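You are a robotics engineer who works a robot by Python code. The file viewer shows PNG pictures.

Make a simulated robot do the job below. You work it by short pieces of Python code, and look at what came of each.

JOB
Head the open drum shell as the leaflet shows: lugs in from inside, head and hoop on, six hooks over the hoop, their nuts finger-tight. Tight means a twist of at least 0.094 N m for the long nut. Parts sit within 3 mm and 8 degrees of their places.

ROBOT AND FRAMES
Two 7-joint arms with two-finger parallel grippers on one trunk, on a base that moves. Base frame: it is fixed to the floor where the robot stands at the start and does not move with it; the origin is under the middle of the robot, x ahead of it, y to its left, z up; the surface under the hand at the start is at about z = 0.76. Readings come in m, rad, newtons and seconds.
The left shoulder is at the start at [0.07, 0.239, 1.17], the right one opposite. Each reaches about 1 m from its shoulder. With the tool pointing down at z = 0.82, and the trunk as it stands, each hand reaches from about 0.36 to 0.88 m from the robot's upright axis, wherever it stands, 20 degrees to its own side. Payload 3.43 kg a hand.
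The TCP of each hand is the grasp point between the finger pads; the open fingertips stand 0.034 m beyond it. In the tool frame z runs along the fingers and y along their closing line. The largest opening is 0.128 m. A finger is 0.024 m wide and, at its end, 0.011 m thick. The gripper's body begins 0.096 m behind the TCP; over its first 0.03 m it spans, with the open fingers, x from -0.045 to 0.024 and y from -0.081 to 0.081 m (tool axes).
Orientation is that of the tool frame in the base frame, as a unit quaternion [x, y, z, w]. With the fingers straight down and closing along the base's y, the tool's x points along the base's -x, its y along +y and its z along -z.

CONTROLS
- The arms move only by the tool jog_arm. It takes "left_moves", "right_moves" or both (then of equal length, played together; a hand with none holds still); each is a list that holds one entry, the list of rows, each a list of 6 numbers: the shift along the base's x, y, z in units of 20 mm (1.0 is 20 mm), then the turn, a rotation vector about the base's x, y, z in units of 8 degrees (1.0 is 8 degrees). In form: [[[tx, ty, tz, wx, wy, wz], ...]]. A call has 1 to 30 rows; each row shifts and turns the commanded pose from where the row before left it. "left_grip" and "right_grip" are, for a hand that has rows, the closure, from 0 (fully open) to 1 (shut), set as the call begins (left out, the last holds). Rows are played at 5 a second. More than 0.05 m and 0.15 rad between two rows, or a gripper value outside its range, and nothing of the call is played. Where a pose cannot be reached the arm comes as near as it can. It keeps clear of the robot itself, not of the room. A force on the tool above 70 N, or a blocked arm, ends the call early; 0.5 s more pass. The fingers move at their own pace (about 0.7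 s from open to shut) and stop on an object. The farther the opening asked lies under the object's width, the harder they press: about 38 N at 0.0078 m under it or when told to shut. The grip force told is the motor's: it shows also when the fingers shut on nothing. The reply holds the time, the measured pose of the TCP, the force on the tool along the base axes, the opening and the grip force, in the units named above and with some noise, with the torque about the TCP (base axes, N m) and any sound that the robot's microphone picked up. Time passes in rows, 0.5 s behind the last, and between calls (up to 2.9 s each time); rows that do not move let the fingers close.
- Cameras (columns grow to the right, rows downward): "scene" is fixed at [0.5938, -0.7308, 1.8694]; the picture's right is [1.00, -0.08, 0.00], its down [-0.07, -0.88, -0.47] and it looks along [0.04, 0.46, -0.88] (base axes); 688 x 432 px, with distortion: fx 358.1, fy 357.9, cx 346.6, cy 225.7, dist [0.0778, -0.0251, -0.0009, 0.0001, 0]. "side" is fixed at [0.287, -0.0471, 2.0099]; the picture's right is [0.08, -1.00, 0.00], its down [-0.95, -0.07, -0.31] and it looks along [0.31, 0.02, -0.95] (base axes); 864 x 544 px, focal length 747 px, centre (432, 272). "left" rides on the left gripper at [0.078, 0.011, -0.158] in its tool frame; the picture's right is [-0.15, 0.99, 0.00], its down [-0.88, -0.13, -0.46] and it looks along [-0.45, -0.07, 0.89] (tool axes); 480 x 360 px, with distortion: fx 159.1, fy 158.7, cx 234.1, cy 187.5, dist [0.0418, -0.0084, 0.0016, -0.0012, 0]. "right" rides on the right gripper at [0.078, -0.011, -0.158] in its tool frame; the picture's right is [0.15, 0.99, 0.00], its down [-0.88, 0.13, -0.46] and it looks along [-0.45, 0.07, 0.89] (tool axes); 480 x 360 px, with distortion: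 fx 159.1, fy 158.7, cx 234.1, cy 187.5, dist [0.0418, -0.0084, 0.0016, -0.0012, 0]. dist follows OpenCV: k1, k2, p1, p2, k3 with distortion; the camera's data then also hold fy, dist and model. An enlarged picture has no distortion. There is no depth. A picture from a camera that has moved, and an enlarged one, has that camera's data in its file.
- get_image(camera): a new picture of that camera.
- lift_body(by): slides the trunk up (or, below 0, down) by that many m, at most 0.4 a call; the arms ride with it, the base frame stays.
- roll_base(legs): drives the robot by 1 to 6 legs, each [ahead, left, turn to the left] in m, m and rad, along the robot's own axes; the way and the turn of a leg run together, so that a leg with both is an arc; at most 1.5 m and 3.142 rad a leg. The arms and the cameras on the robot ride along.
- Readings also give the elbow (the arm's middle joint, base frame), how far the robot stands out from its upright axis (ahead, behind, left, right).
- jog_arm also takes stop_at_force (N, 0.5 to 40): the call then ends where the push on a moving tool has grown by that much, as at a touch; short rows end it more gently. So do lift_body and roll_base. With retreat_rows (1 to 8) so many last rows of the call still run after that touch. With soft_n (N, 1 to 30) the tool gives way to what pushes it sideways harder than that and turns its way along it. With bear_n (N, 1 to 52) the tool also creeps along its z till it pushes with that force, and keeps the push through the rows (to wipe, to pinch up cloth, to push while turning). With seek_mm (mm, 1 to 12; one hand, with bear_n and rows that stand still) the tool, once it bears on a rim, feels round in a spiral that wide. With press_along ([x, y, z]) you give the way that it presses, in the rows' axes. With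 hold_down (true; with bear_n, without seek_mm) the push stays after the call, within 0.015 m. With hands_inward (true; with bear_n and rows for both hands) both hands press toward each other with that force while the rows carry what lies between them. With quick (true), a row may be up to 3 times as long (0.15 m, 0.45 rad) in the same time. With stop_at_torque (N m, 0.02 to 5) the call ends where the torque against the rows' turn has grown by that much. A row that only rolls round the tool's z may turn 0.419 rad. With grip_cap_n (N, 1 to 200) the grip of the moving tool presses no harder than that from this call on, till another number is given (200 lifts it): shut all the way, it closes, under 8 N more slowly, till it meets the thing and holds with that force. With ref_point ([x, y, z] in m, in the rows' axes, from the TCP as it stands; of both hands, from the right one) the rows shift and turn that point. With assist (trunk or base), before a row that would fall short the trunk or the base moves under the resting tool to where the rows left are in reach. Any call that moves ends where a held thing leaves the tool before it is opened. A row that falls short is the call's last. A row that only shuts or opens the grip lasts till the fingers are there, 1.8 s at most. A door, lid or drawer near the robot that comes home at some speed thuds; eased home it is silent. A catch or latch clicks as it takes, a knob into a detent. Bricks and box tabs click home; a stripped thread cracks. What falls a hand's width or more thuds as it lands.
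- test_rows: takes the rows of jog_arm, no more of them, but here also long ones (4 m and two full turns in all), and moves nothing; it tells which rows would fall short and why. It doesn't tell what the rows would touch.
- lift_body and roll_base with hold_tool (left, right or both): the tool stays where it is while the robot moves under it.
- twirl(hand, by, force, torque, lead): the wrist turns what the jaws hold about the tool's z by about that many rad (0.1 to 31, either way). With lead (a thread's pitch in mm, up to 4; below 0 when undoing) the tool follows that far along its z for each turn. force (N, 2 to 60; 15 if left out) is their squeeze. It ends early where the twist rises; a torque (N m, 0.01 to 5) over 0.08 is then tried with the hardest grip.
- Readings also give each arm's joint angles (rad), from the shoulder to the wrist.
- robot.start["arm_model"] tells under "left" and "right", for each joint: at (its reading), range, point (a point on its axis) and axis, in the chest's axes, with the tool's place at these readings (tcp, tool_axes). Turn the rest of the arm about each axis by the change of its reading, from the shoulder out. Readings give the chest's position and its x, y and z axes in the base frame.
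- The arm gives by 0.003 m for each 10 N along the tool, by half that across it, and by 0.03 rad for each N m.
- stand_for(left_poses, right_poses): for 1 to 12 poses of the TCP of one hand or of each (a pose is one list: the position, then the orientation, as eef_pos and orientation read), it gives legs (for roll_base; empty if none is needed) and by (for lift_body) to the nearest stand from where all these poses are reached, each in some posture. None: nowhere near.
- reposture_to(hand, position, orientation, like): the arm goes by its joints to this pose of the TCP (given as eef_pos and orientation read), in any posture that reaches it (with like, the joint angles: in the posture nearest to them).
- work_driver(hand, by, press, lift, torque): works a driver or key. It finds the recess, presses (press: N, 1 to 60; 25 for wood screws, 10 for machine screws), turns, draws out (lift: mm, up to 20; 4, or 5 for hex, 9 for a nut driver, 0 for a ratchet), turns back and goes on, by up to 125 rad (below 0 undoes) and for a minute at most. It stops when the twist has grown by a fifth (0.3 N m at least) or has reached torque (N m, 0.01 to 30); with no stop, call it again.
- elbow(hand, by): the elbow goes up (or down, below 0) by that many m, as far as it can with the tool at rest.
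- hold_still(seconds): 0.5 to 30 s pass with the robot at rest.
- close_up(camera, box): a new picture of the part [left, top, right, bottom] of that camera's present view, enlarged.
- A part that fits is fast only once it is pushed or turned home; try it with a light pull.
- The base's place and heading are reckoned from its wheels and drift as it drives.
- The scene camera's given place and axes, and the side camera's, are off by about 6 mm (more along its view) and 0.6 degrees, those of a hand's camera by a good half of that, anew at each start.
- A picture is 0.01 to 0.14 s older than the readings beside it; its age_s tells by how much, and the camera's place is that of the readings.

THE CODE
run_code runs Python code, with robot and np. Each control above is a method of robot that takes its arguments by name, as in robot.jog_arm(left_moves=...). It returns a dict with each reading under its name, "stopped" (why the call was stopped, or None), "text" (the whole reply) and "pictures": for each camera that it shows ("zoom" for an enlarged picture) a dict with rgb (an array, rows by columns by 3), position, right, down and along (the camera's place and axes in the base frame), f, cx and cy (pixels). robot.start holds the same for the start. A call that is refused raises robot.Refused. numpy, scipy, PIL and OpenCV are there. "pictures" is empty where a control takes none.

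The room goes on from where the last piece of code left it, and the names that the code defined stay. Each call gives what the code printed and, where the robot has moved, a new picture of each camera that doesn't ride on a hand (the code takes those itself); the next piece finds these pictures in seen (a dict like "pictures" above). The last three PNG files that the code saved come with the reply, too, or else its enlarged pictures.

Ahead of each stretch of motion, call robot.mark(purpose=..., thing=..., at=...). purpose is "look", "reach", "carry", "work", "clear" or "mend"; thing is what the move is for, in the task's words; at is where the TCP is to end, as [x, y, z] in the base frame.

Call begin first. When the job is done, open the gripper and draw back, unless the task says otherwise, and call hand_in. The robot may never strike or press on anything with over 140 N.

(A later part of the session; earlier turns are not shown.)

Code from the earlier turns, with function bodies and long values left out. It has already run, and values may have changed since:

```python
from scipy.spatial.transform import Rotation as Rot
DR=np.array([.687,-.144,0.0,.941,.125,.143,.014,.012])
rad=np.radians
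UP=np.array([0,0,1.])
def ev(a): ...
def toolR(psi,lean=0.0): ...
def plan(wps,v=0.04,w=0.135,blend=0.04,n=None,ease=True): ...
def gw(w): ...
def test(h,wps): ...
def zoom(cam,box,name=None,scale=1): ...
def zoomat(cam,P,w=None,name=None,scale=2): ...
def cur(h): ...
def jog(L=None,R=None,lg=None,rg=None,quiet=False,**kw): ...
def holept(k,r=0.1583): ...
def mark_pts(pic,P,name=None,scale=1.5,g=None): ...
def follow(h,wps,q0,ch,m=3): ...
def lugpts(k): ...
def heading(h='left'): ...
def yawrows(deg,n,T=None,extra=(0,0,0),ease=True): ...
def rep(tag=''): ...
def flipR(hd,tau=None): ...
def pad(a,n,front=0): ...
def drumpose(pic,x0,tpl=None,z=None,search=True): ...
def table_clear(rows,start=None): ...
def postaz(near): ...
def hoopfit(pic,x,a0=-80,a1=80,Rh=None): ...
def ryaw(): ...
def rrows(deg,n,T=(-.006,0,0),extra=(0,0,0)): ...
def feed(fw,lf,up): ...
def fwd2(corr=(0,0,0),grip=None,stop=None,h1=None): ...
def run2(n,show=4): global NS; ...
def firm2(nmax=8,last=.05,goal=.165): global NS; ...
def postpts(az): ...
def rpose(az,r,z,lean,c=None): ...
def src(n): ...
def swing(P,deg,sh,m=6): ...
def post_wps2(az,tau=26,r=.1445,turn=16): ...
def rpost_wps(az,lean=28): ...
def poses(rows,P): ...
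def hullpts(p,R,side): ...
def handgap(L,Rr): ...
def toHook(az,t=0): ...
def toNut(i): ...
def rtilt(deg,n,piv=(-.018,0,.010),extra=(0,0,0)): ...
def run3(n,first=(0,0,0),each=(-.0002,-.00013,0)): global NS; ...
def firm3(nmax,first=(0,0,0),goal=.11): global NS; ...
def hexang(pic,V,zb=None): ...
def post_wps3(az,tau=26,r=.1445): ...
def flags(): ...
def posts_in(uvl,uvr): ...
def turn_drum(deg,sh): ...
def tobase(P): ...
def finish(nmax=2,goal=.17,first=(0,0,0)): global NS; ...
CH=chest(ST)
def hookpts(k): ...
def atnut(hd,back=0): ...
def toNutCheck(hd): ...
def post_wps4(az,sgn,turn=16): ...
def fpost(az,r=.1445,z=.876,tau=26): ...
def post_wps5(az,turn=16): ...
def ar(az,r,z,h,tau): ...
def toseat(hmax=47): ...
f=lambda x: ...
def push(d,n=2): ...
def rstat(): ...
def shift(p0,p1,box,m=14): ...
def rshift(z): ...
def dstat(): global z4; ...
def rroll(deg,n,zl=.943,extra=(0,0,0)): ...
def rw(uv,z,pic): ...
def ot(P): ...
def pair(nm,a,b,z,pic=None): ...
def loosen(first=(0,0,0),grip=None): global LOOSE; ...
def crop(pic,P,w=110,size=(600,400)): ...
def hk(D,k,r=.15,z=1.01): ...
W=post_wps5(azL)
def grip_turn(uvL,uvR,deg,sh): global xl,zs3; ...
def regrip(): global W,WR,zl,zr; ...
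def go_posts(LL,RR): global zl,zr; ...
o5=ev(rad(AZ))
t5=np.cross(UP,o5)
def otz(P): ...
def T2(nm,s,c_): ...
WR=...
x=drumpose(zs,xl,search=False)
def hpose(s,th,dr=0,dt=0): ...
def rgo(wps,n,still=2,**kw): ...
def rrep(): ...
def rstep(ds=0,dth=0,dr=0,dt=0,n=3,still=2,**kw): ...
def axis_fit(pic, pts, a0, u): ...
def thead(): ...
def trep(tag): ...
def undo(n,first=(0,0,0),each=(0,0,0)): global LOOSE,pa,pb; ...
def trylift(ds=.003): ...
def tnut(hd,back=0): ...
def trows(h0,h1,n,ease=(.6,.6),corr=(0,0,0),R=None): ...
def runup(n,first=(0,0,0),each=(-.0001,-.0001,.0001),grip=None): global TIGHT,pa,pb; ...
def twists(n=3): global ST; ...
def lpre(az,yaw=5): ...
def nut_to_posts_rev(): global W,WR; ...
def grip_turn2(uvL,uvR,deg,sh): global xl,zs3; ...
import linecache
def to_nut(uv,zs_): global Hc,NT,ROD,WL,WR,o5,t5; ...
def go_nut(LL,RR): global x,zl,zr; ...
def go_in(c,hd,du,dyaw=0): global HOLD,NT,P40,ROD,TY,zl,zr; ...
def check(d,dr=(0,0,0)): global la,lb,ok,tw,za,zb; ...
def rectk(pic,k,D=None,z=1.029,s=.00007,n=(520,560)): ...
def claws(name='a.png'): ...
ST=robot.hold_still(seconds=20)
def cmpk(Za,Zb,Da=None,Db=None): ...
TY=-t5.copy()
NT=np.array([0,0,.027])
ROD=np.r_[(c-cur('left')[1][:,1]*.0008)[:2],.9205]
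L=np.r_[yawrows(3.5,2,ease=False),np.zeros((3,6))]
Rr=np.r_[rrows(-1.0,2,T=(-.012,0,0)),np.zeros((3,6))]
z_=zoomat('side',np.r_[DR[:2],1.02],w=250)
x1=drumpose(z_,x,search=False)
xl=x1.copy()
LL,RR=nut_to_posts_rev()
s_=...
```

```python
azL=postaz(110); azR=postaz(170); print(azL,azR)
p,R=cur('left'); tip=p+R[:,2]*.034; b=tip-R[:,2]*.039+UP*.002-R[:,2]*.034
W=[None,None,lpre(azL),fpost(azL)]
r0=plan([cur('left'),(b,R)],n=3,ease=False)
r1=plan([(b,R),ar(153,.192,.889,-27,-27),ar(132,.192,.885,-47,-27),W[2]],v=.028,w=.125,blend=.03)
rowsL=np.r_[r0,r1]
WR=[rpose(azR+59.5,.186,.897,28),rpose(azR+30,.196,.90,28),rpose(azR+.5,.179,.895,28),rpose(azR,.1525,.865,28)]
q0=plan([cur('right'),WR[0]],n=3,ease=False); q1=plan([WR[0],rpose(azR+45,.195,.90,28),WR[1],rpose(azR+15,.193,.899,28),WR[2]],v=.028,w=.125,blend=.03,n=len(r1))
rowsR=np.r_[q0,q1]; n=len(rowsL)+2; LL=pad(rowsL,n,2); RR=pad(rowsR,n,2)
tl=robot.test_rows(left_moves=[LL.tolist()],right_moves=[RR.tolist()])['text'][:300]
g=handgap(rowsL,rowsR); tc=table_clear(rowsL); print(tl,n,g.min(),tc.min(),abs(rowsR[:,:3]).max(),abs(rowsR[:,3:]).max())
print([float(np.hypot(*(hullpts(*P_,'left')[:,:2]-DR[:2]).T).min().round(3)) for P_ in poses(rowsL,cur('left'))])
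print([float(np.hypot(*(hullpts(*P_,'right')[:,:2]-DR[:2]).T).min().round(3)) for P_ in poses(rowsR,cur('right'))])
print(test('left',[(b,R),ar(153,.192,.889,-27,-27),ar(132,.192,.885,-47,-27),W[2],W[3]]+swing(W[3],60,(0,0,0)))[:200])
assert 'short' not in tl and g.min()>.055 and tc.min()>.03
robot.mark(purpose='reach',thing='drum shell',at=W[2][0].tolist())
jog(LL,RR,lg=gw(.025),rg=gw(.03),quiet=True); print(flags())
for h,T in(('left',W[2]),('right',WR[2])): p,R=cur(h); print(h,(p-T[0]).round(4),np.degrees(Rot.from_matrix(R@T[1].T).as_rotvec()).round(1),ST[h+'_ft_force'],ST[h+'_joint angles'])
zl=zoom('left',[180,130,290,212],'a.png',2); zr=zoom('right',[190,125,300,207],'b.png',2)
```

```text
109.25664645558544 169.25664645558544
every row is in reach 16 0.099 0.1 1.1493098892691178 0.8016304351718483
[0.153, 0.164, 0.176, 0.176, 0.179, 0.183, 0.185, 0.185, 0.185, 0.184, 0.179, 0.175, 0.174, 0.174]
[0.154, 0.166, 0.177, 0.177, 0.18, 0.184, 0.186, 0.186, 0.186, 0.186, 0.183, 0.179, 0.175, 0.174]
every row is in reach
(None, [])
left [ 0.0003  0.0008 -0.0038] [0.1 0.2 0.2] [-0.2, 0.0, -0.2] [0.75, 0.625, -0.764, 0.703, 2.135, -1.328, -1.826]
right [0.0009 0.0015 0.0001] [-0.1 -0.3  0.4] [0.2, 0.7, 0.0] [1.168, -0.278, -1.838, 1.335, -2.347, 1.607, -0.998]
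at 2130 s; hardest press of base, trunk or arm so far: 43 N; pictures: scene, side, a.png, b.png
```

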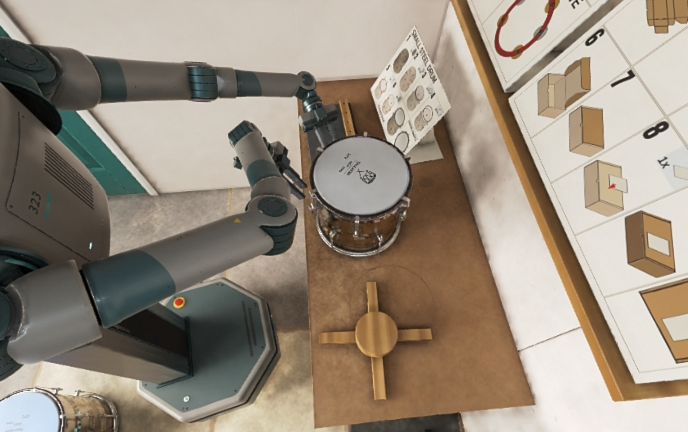

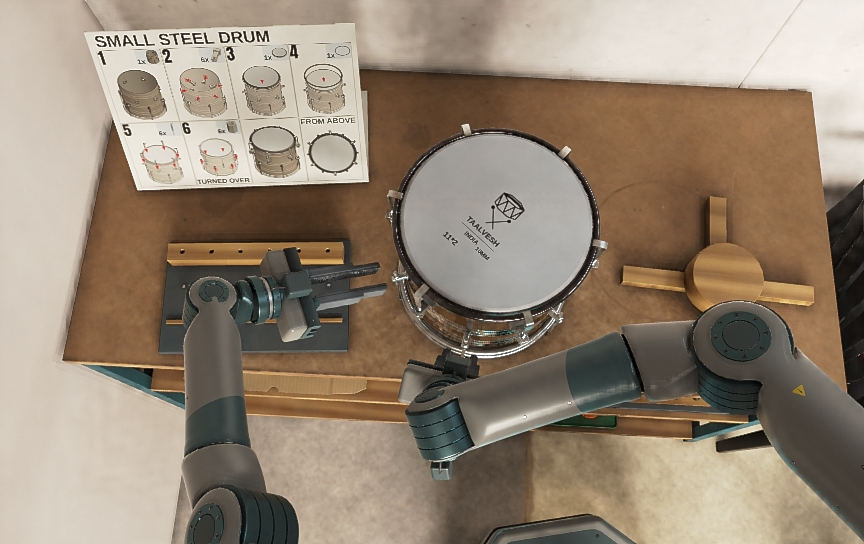

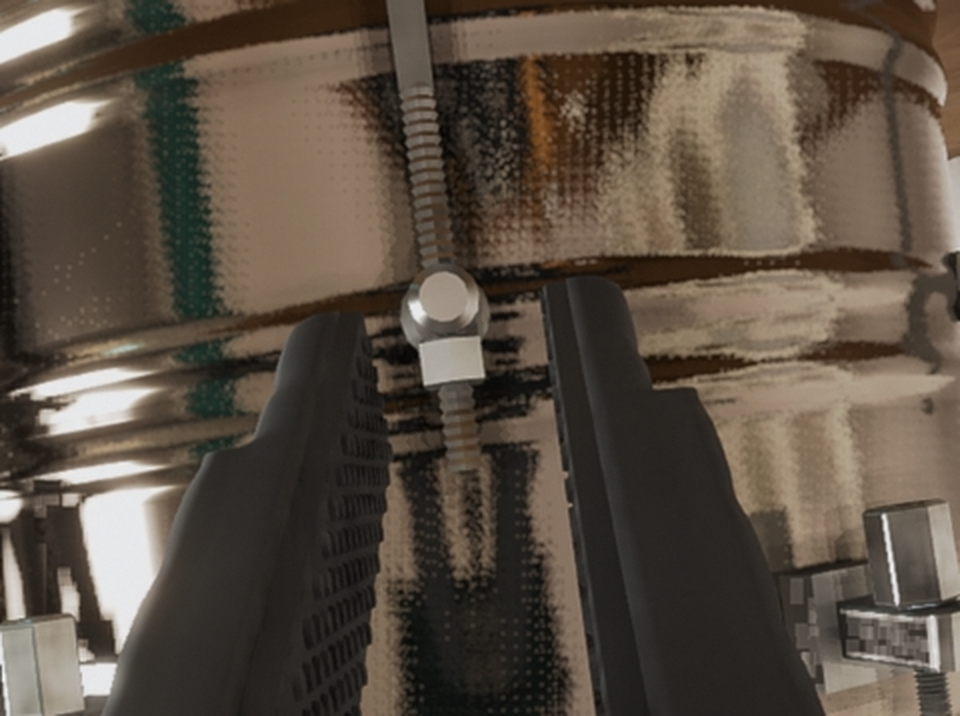

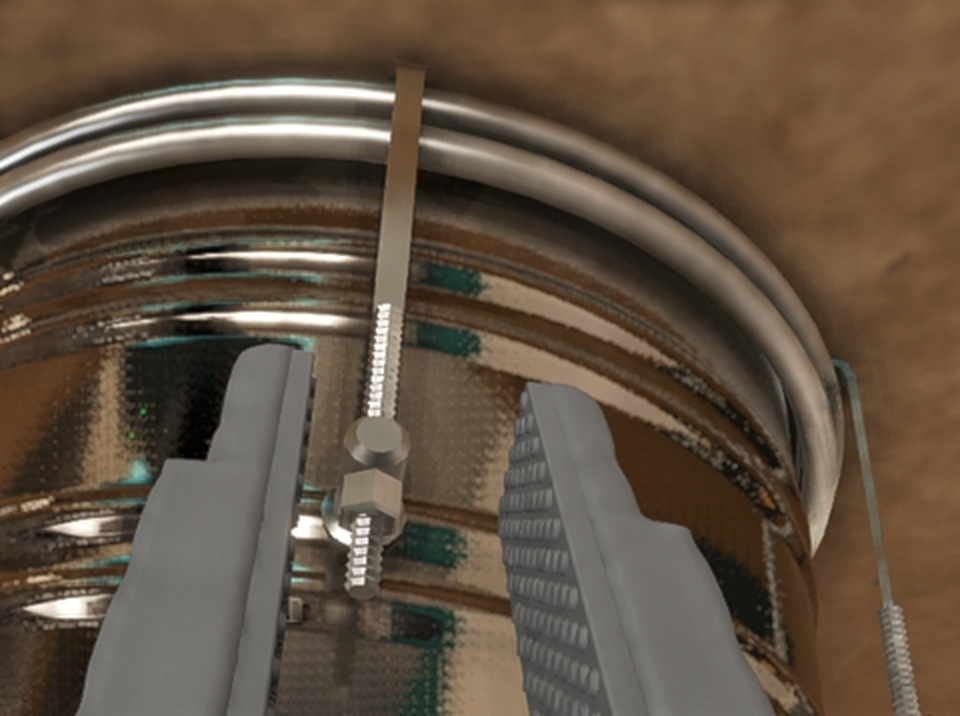

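```python
if grip_turn2((442,295),(377,438),60.5,(0,.001,0)):
    AZ=(np.degrees(DR[2])+180)%360; print(AZ)
    zs=zoomat('side',holept(3)+UP*.055,w=72); mark_pts(zs,np.r_[lugpts(3),hookpts(3)],'a.png',1.2); ZK5=claws('b.png'); DK5=DR.copy()
```

```text
left post [0.6343 0.0444 0.8751] side 0.2
[-12.   -1.8  62.3]
[-0.4, 0.2, -0.2] [0.6, 0.2, -0.3] (None, []) [-0.0003 -0.0009  0.001 ]
left [0.6311 0.0534 0.8916] [-0.95, 0.95, -0.05] [0.03, -0.01, 0.27] 0.0109 38.4
right [ 0.5205 -0.0781  0.8962] [-0.75, -2.56, 0.52] [-0.03, -0.06, -0.07] 0.0107 38.2
every row is in reach
(None, [])
left [ 0.5171 -0.0808  0.8917] [4.3, 5.6, 0.9] [-0.09, -0.24, 0.16] 0.0109 [0.763, 0.869, -1.752, 1.977, 2.503, 0.867, -1.363]
right [ 0.5739 -0.2431  0.895 ] [-4.7, -6.1, 2.2] [-0.03, -0.06, -0.24] 0.0107 [1.393, 0.295, -2.161, 1.81, -2.522, 0.827, -1.758]
drum [ 0.6885 -0.1166] deg -341.50 corr 0.97
hoop [ 0.6861 -0.1134  0.1478] 97 rms 0.00031
[ 0.6866 -0.1144] [19.4, 79.4, 139.4, 199.4, 259.4, 319.4]
199.40236589984227
at 2141 s; hardest press of base, trunk or arm so far: 43 N; pictures: scene, side, c.png, a.png, b.png
```

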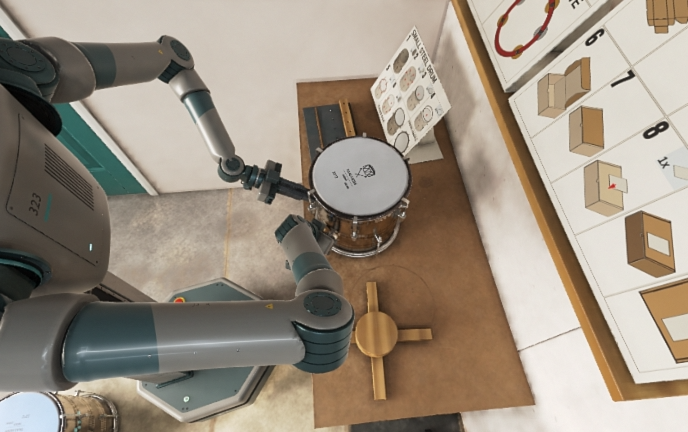

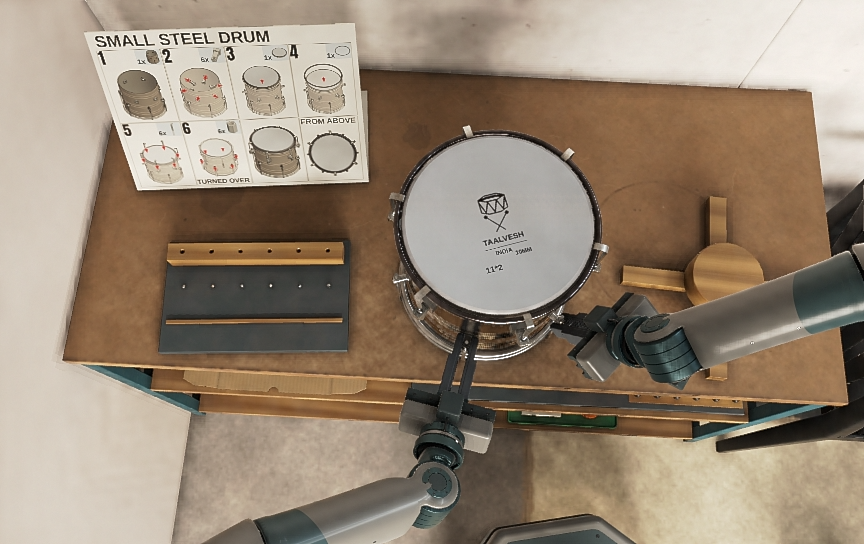

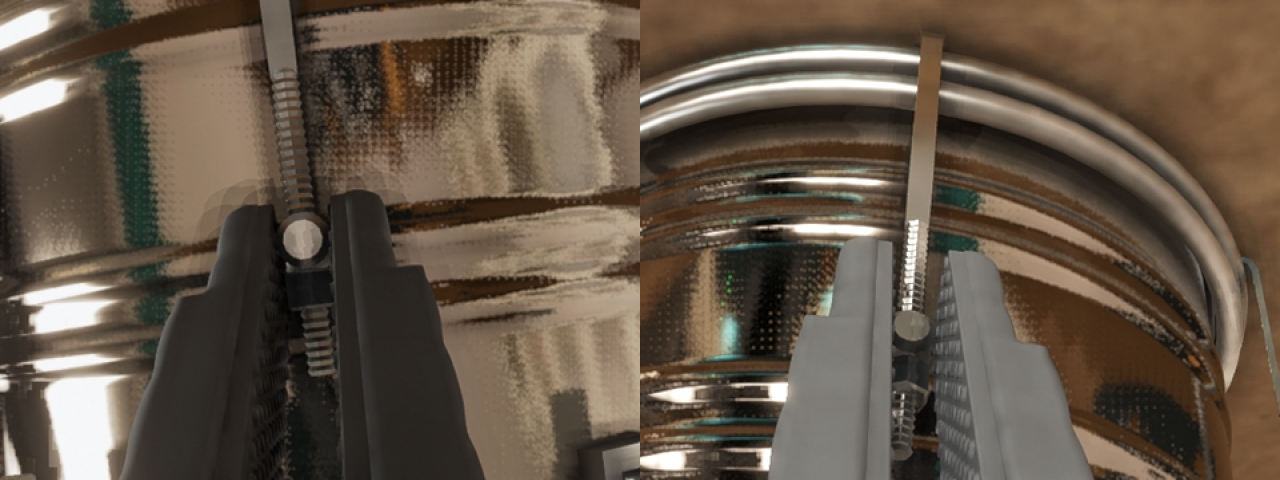

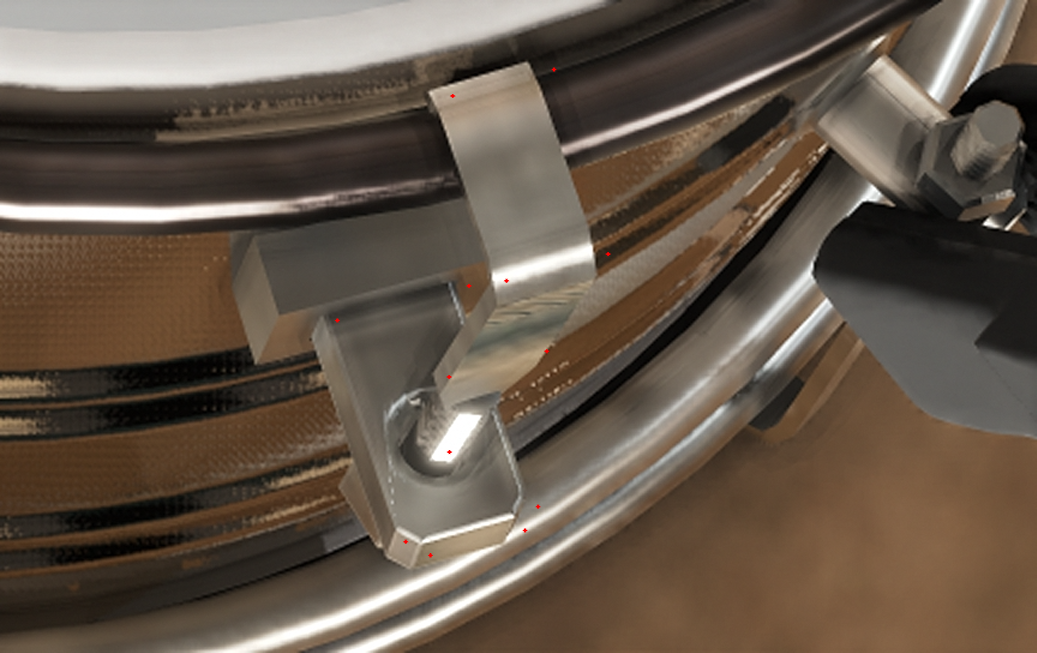

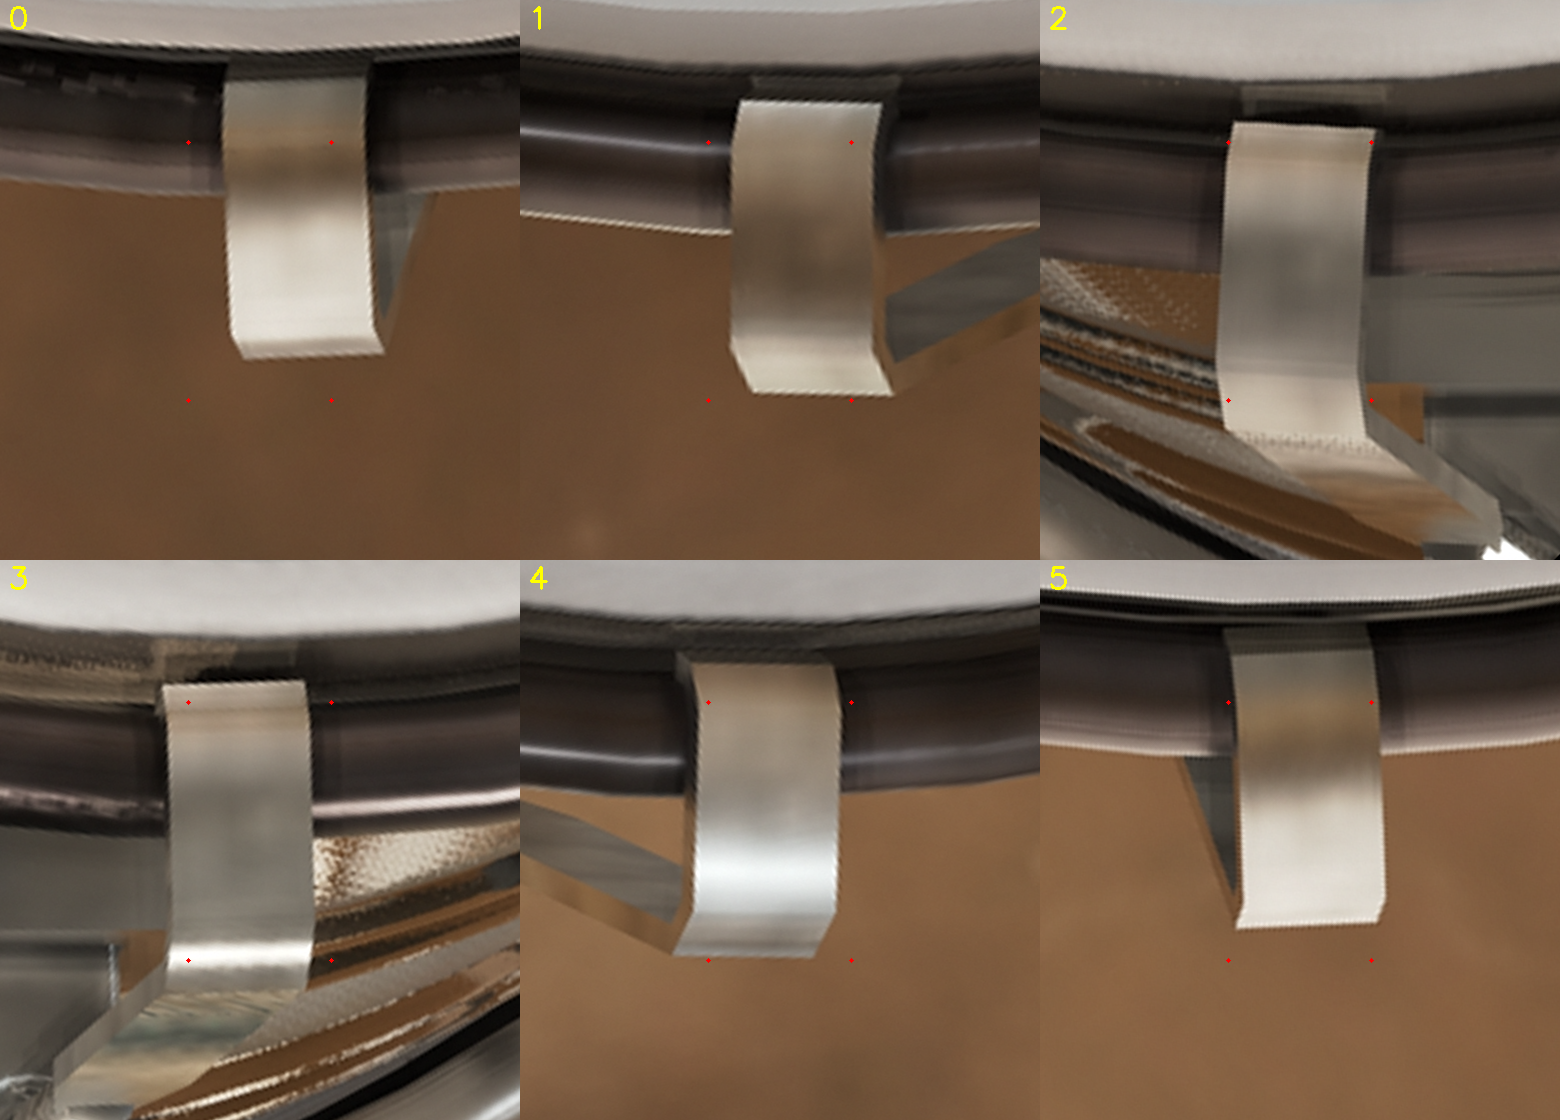

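```python
DR[:2]+=-np.cross(UP,ev(rad(AZ)))[:2]*.0012
LL,RR=to_nut((441,432),zs)
go_nut(LL,RR)
```

```text
hole [ 0.5393 -0.166   0.9457] [156.1   1.  945.7]
every row is in reach 17 15 13 [0.087 0.087 0.093 0.099 0.105 0.106 0.104 0.102 0.088 0.078 0.074 0.076 0.082 0.077 0.072 0.069 0.069] 0.125
[0.147, 0.155, 0.164, 0.172, 0.175, 0.183, 0.191, 0.192, 0.192, 0.192, 0.19, 0.189, 0.185, 0.171, 0.163]
[(0.165, 0.876, 229.0), (0.175, 0.886, 228.0), (0.185, 0.897, 228.0), (0.187, 0.905, 226.0), (0.191, 0.921, 224.0), (0.197, 0.943, 221.0), (0.199, 0.959, 217.0), (0.198, 0.971, 213.0), (0.197, 0.984, 209.0), (0.198, 0.997, 205.0), (0.192, 1.006, 201.0), (0.173, 1.005, 200.0), (0.165, 1.004, 200.0)]
   [ 0.73  0.92 -1.76  2.08  2.5   0.97 -1.38] 0.0001 [0.144 0.221 1.171]
   [ 0.56  0.82 -1.73  2.04  2.18  1.18 -1.27] 0.0 [0.126 0.188 1.117]
   [ 0.4   0.48 -1.67  1.61  1.64  1.55 -1.1 ] 0.0001 [0.142 0.066 1.022]
   [ 0.43  0.47 -1.66  1.57  1.67  1.51 -1.07] 0.0001 [0.157 0.063 1.024]
   [ 0.45  0.46 -1.65  1.54  1.69  1.49 -1.05] 0.0 [0.166 0.06  1.026]
   [ 0.39  0.3  -1.53  1.45  1.74  1.68 -1.21] 0.0 [ 0.168 -0.004  1.   ]
   [ 0.37  0.08 -1.38  1.21  1.78  1.9  -1.3 ] 0.0 [ 0.189 -0.097  0.988]
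(None, [])
left [-0.0007 -0.0018  0.0001] [-0.3 -0.1 -0.3] [-0.1, 0.0, -0.7] [0.436, 0.463, -1.677, 1.571, 1.667, 1.532, -1.07]
right [ 0.002   0.0015 -0.0005] [0.3 0.1 0.2] [-0.2, -0.4, -0.4] [1.578, 0.047, -1.89, 1.58, -1.569, 1.244, -1.728]
drum [ 0.6885 -0.1166] deg -341.46 corr 0.99
[-0.      0.      0.0006] 19.601308223334293
at 2146 s; hardest press of base, trunk or arm so far: 43 N; pictures: scene, side, a.png, b.png
```

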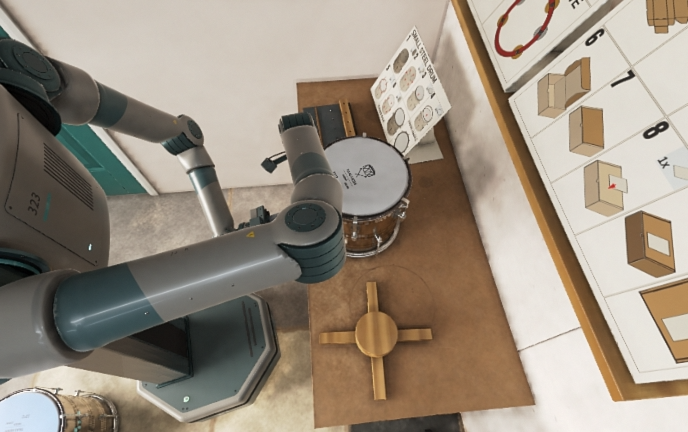

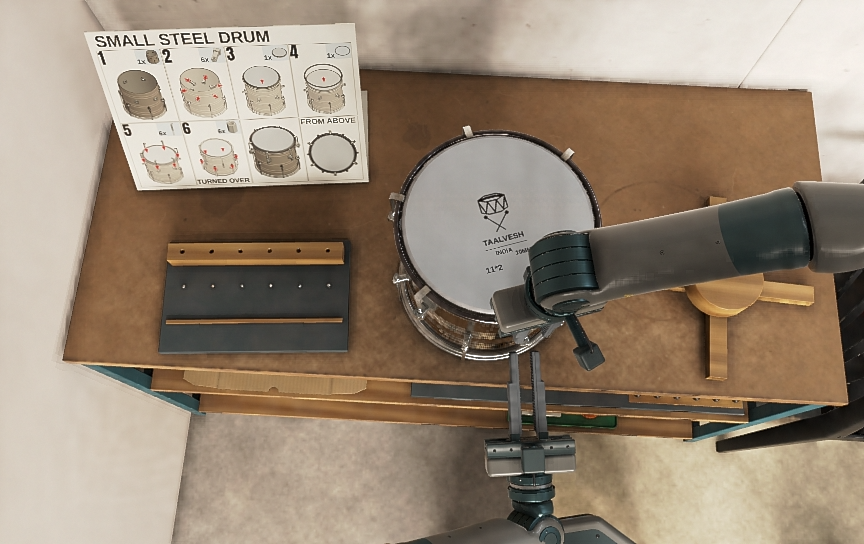

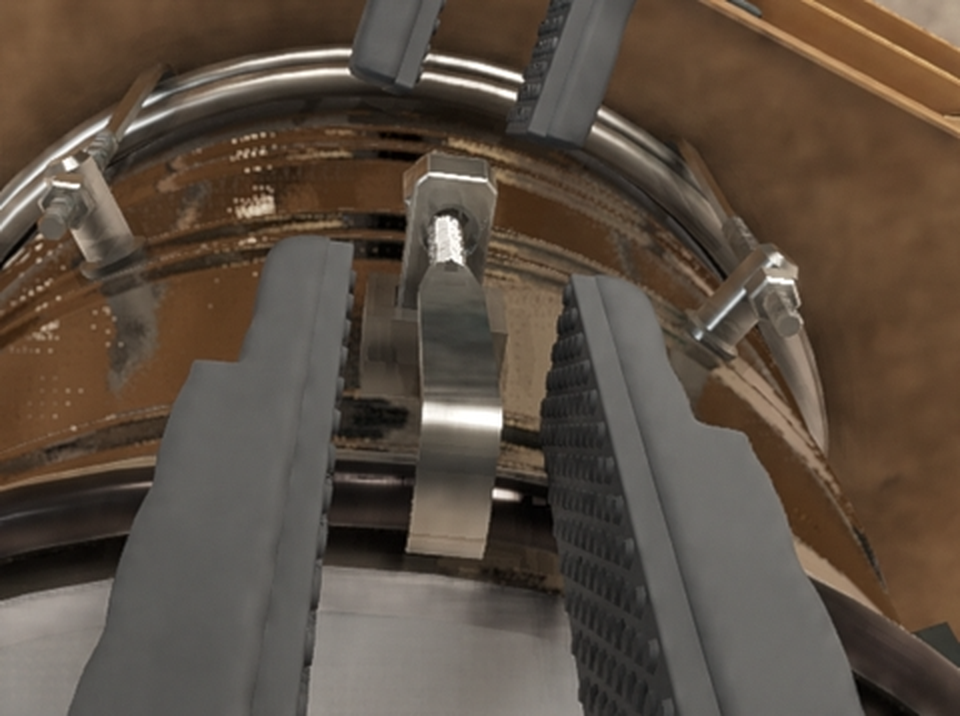

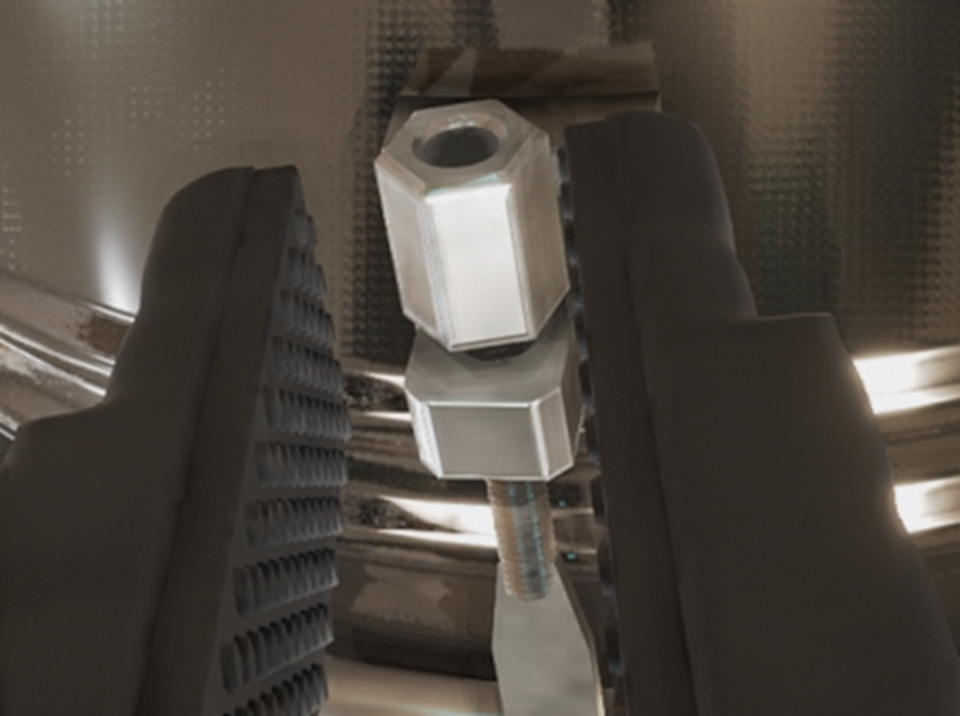

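```python
ang,c=hexang(zl,[(375,160),(412,111),(494,99),(548,135),(513,183),(426,195)],zb=0.918)
print(c.round(4),(c-ROD).round(4),heading(),otz(c))
A=pair('claw tip',(406,552),(485,558),1.028,zr); B=pair('bend',(422,410),(501,416),1.026,zr); d=B-A; print('claw axis yaw',np.degrees(np.arctan2(d@t5,d@o5)))
hd=(ang+13)%60-13; print(hd)
assert hd<39
go_in(c,hd,17,0)
```

```text
centre in tool [0.0079 0.0025 0.0442] radius 0.0072 vertex headings [np.float64(-84.5), np.float64(-24.5), np.float64(35.5)]
[ 0.5364 -0.1654  0.918 ] [ 0.0006  0.0006 -0.0025] 7.7543148630740495 [158.6  -0.6 918. ]
claw tip mid r,t [143.  -3.] len 10.1 yaw 3.0
bend mid r,t [162.2  -2. ] len 9.8 yaw 3.3
claw axis yaw 2.7948802188263997
35.53612044948542
every row is in reach 7 0.069 0.083
[[5.0, 1.1, 43.6], [4.0, 0.3, 40.7], [3.0, -0.4, 37.4], [2.1, -0.3, 34.3], [1.2, -0.2, 31.1], [0.4, -0.1, 28.5], [0.1, -0.0, 27.3]]
in hd 35.3 nut [-0.1 -0.4  0.4] FL [ 0.2  0.4 -0.2] Tz -0.005 w 0.0195 | R [0. 0. 0.] [-0.2, 0.0, -0.3] -0.02  []
[ 161.3   -2.  1037.4] 19.601308223334293 [0.309, 0.187, -1.372, 1.358, 1.677, 1.721, -1.29]
at 2148 s; hardest press of base, trunk or arm so far: 43 N; pictures: scene, side, a.png, b.png
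```

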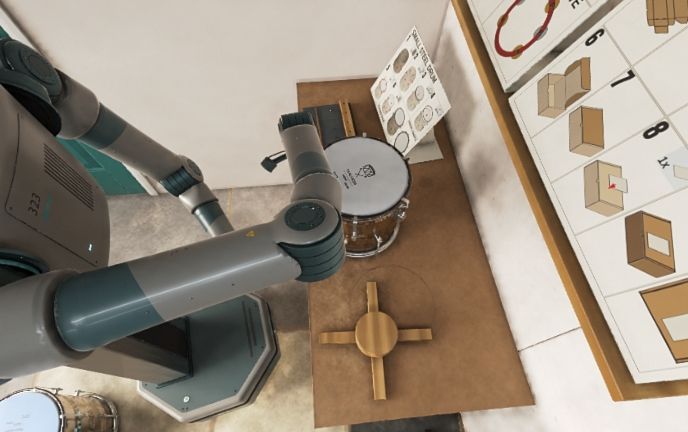

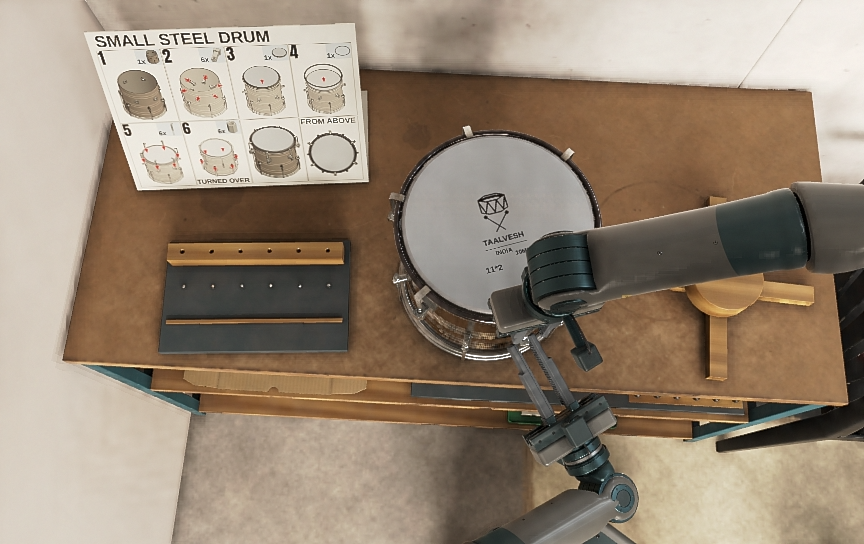

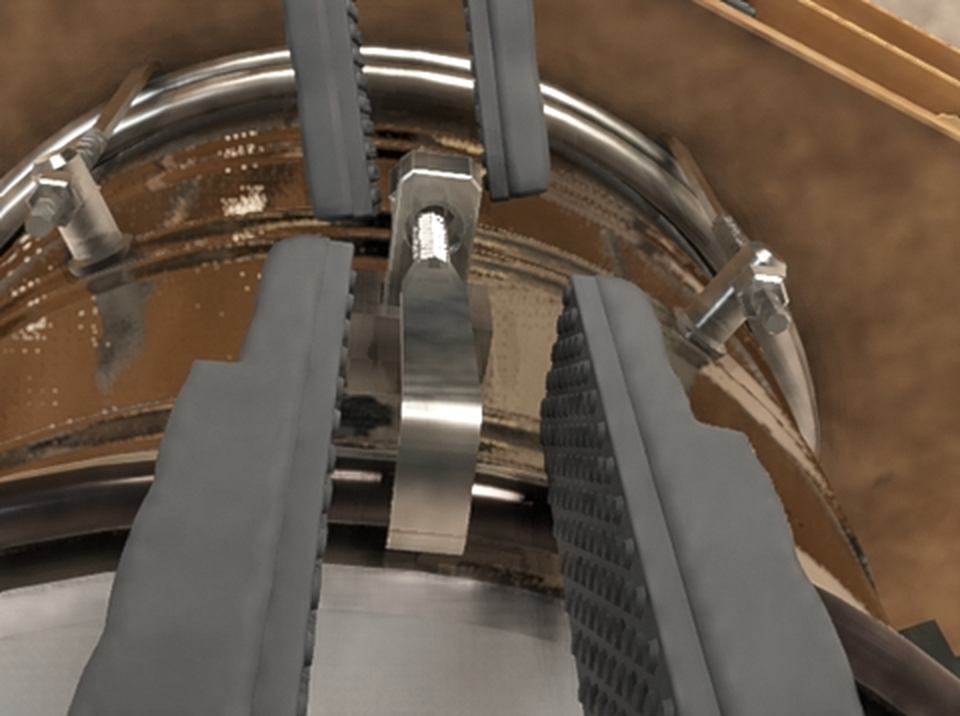

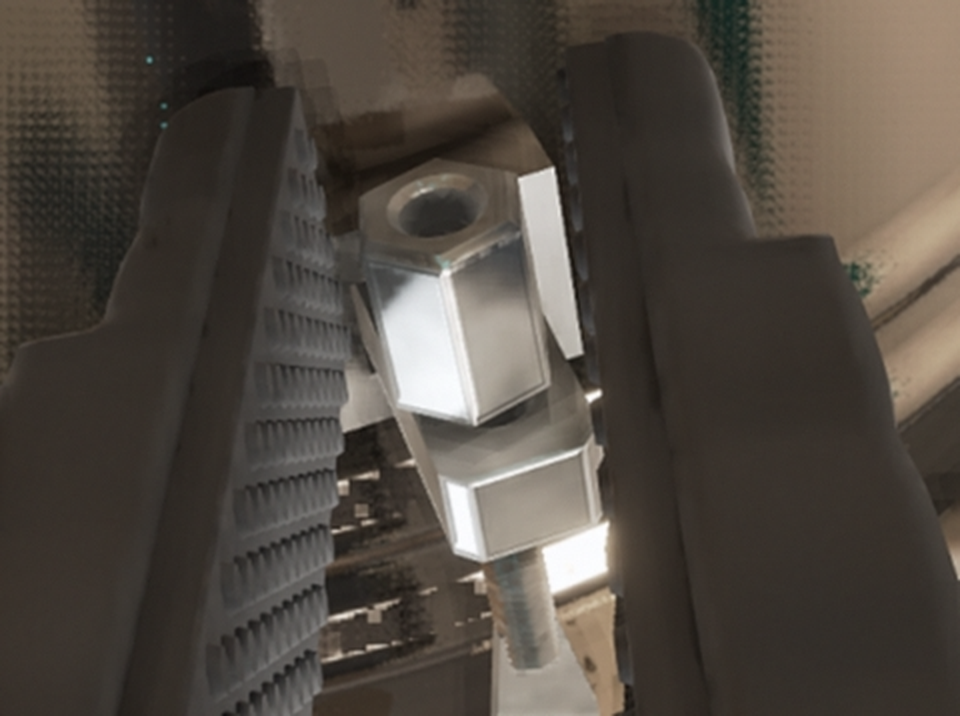

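```python
p,R=cur('left'); check(-R[:,1]*.0007,o5*.0012-TY*.0002)
```

```text
grip hd 35.5 nut [-0.1 -0.6  0.5] FL [-2.51  0.6   0.44] Tz -0.010 w 0.0121 | R [ 0.2 -1.1  0.3] [2.6, 0.85, -0.14] 0.05  []
   R along -1.10 [ 0.2 -1.1  0.3] Fy -0.1 [ 2.6   0.85 -0.14] [-0.14, -0.05, 0.05] w 0.009
hd 46.2 twist L 0.303 R 0.340 F [-2.12  2.43  0.08] [3.0, -0.4, 0.03] w 0.0131 38.2  []
   R along -1.42 [ 0.3 -1.4  0.3] Fy -1.4 [ 3.   -0.4   0.03] [-0.13, -0.22, 0.34] w 0.009
at 2151 s; hardest press of base, trunk or arm so far: 43 N; pictures: scene, side, a.png
```

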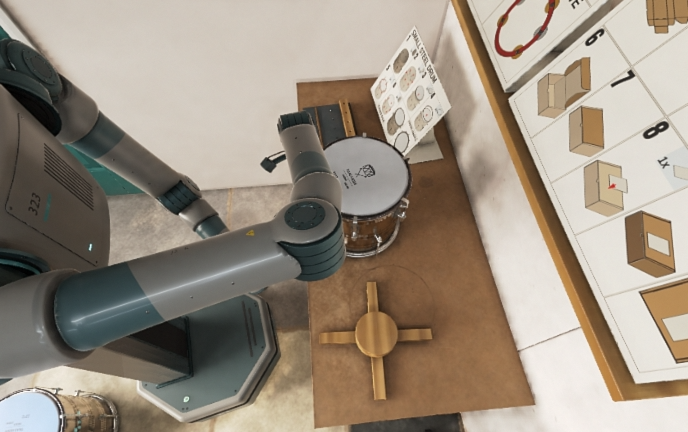

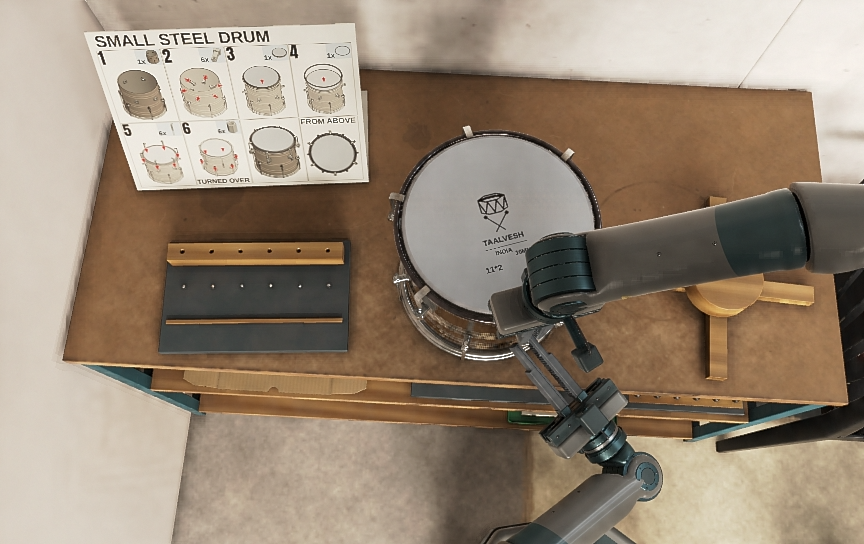

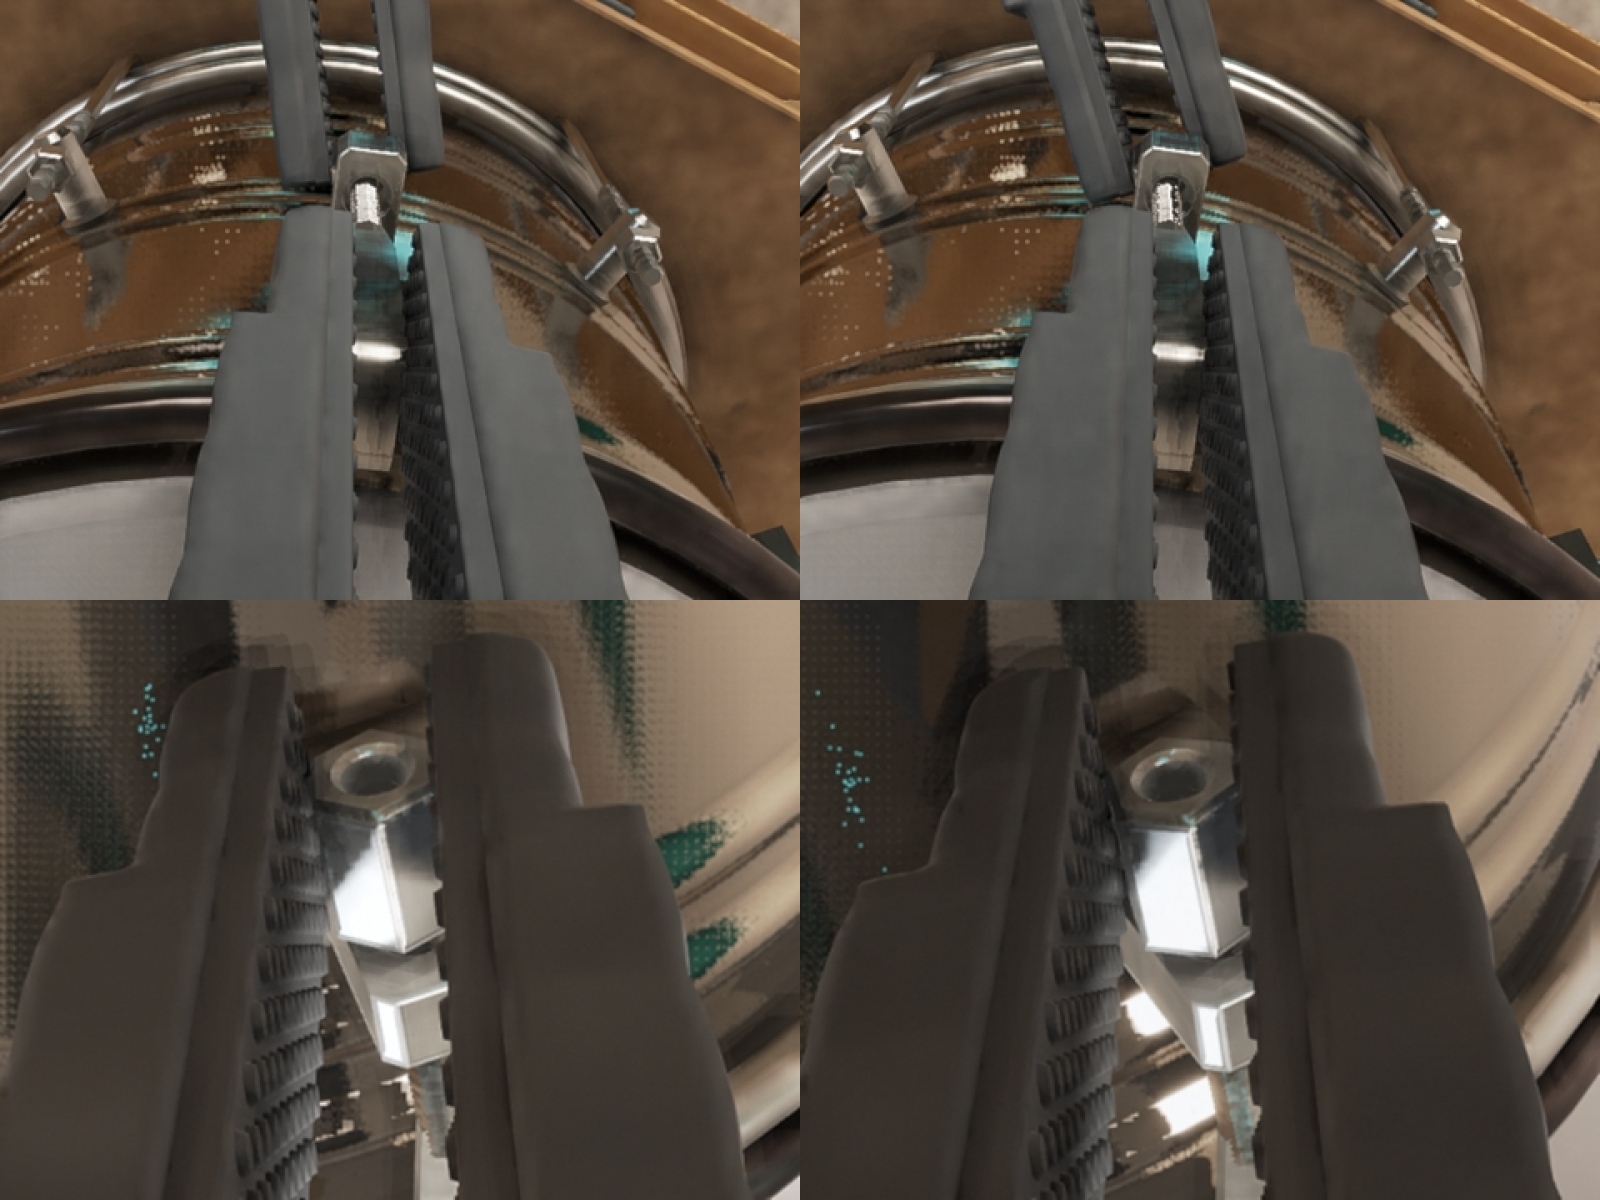

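```python
p,R=cur('left'); h=heading(); turn=14; Q=Rot.from_rotvec(-UP*rad(turn)).as_matrix(); N=p+R@NT; b=N+Q@(p-N)-ev(rad(h-turn))*.033-UP*.003
E1=atnut(20,.055); EL=(np.array([0.405,-0.11,0.93]),flipR(rad(8),rad(5)))
rowsL=plan([cur('left'),(b,Q@R,.01),E1,EL],v=.03,w=.12,blend=.03)
pr,Rr=cur('right'); ER=(np.array([0.46,-0.38,1.12]),toolR(rad(30)))
rowsR=plan([(pr,Rr),(pr+o5*.036+UP*.012,Rr,.015),ER],v=.035,w=.11,blend=.02)
n=max(len(rowsL),len(rowsR))+2; LL=pad(rowsL,n,2); RR=pad(rowsR,n,2)
tl=robot.test_rows(left_moves=[LL.tolist()],right_moves=[RR.tolist()])['text'][:300]
g=handgap(LL,RR); tc=table_clear(rowsL); print(tl,n,g,tc.min())
print([float(np.hypot(*(hullpts(*P_,'left')[:,:2]-DR[:2]).T).min().round(3)) for P_ in poses(LL,cur('left'))])
print([(float(np.hypot(*(P_[0]-DR[:3])[:2]).round(3)),float(P_[0][2].round(3))) for P_ in poses(RR,cur('right'))])
w,o_=follow('left',[(b,Q@R),E1,EL],ST['left_joint angles'],CH)
for q,e,el in o_: print('  ',q.round(2),round(e,4),el.round(3))
print(ST['left_joint angles'],ST['left_elbow'])
```

```text
every row is in reach 12 [0.069 0.069 0.074 0.082 0.095 0.105 0.115 0.142 0.168 0.199 0.223 0.23 ] 0.074
[0.138, 0.138, 0.145, 0.159, 0.177, 0.193, 0.206, 0.216, 0.227, 0.238, 0.244, 0.244]
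[(0.161, 1.038), (0.161, 1.038), (0.172, 1.041), (0.193, 1.049), (0.213, 1.059), (0.231, 1.069), (0.252, 1.079), (0.274, 1.089), (0.298, 1.099), (0.322, 1.109), (0.341, 1.117), (0.35, 1.12)]
   [ 0.22  0.2  -1.31  1.4   1.58  1.64 -1.29] 0.0 [ 0.119 -0.059  0.974]
   [ 0.21  0.35 -1.4   1.55  1.54  1.54 -1.22] 0.0 [ 0.097 -0.001  0.985]
   [ 0.19  0.73 -1.45  1.92  1.67  1.35 -1.19] 0.0 [0.041 0.134 1.053]
[0.26, 0.054, -1.206, 1.229, 1.604, 1.765, -1.323] [0.1534, -0.1129, 0.978]
at 2151 s; hardest press of base, trunk or arm so far: 43 N; pictures: scene, side
```

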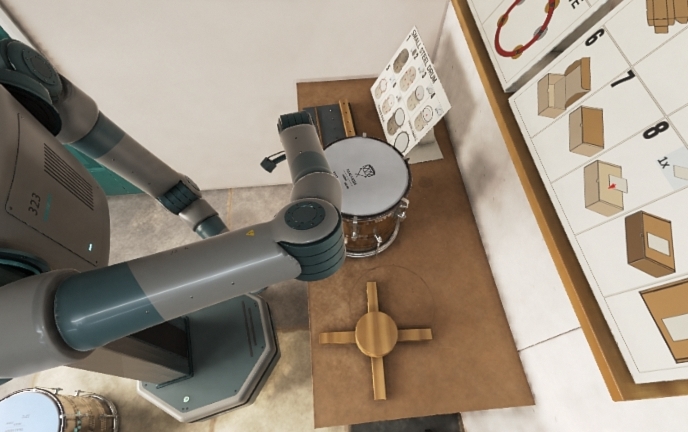

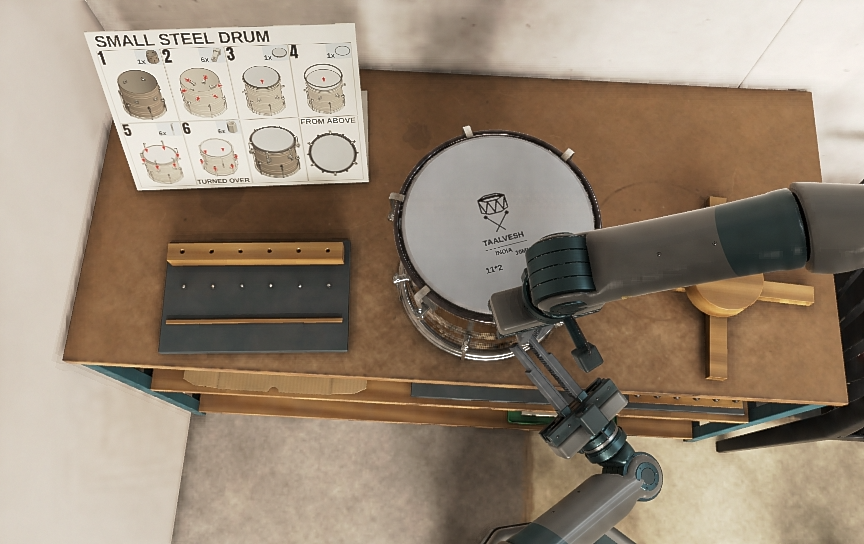

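```python
robot.mark(purpose='clear',thing='long nut',at=EL[0].tolist())
jog(LL[:6],RR[:6],lg=gw(.019),rg=gw(.03),quiet=True); print(flags(),ST['left_ft_force'],ST['right_ft_force'])
if not ST['stopped']:
    jog(LL[6:],RR[6:],lg=0,rg=0,quiet=True); print(flags(),ST['left_gripper_width'],ST['right_gripper_width'],cur('left')[0],cur('right')[0])
zs3=zoom('side',[390,100,650,380],'b.png',1.5); xl=drumpose(zs3,xl,search=False); xh=hoopfit(zs3,DR[:3],-120,120); print(ST['clock'])
DR[:3]=[xh[0]+.0005,xh[1]+.0006,xl[2]+rad(1.0)]
ZK6=claws('a.png'); DK6=DR.copy()
zc=zoom('scene',[290,115,450,265],'c.png',1.8)
```

```text
(None, []) [0.6, -0.2, 0.5] [0.3, 0.0, 0.4]
(None, []) 0.1282 0.1282 [ 0.4022 -0.1108  0.93  ] [ 0.458  -0.3777  1.1194]
drum [ 0.6884 -0.1165] deg -341.54 corr 0.97
hoop [ 0.686  -0.1133  0.1477] 97 rms 0.00039
2155.4
at 2155 s; hardest press of base, trunk or arm so far: 43 N; pictures: scene, side, b.png, a.png, c.png
```

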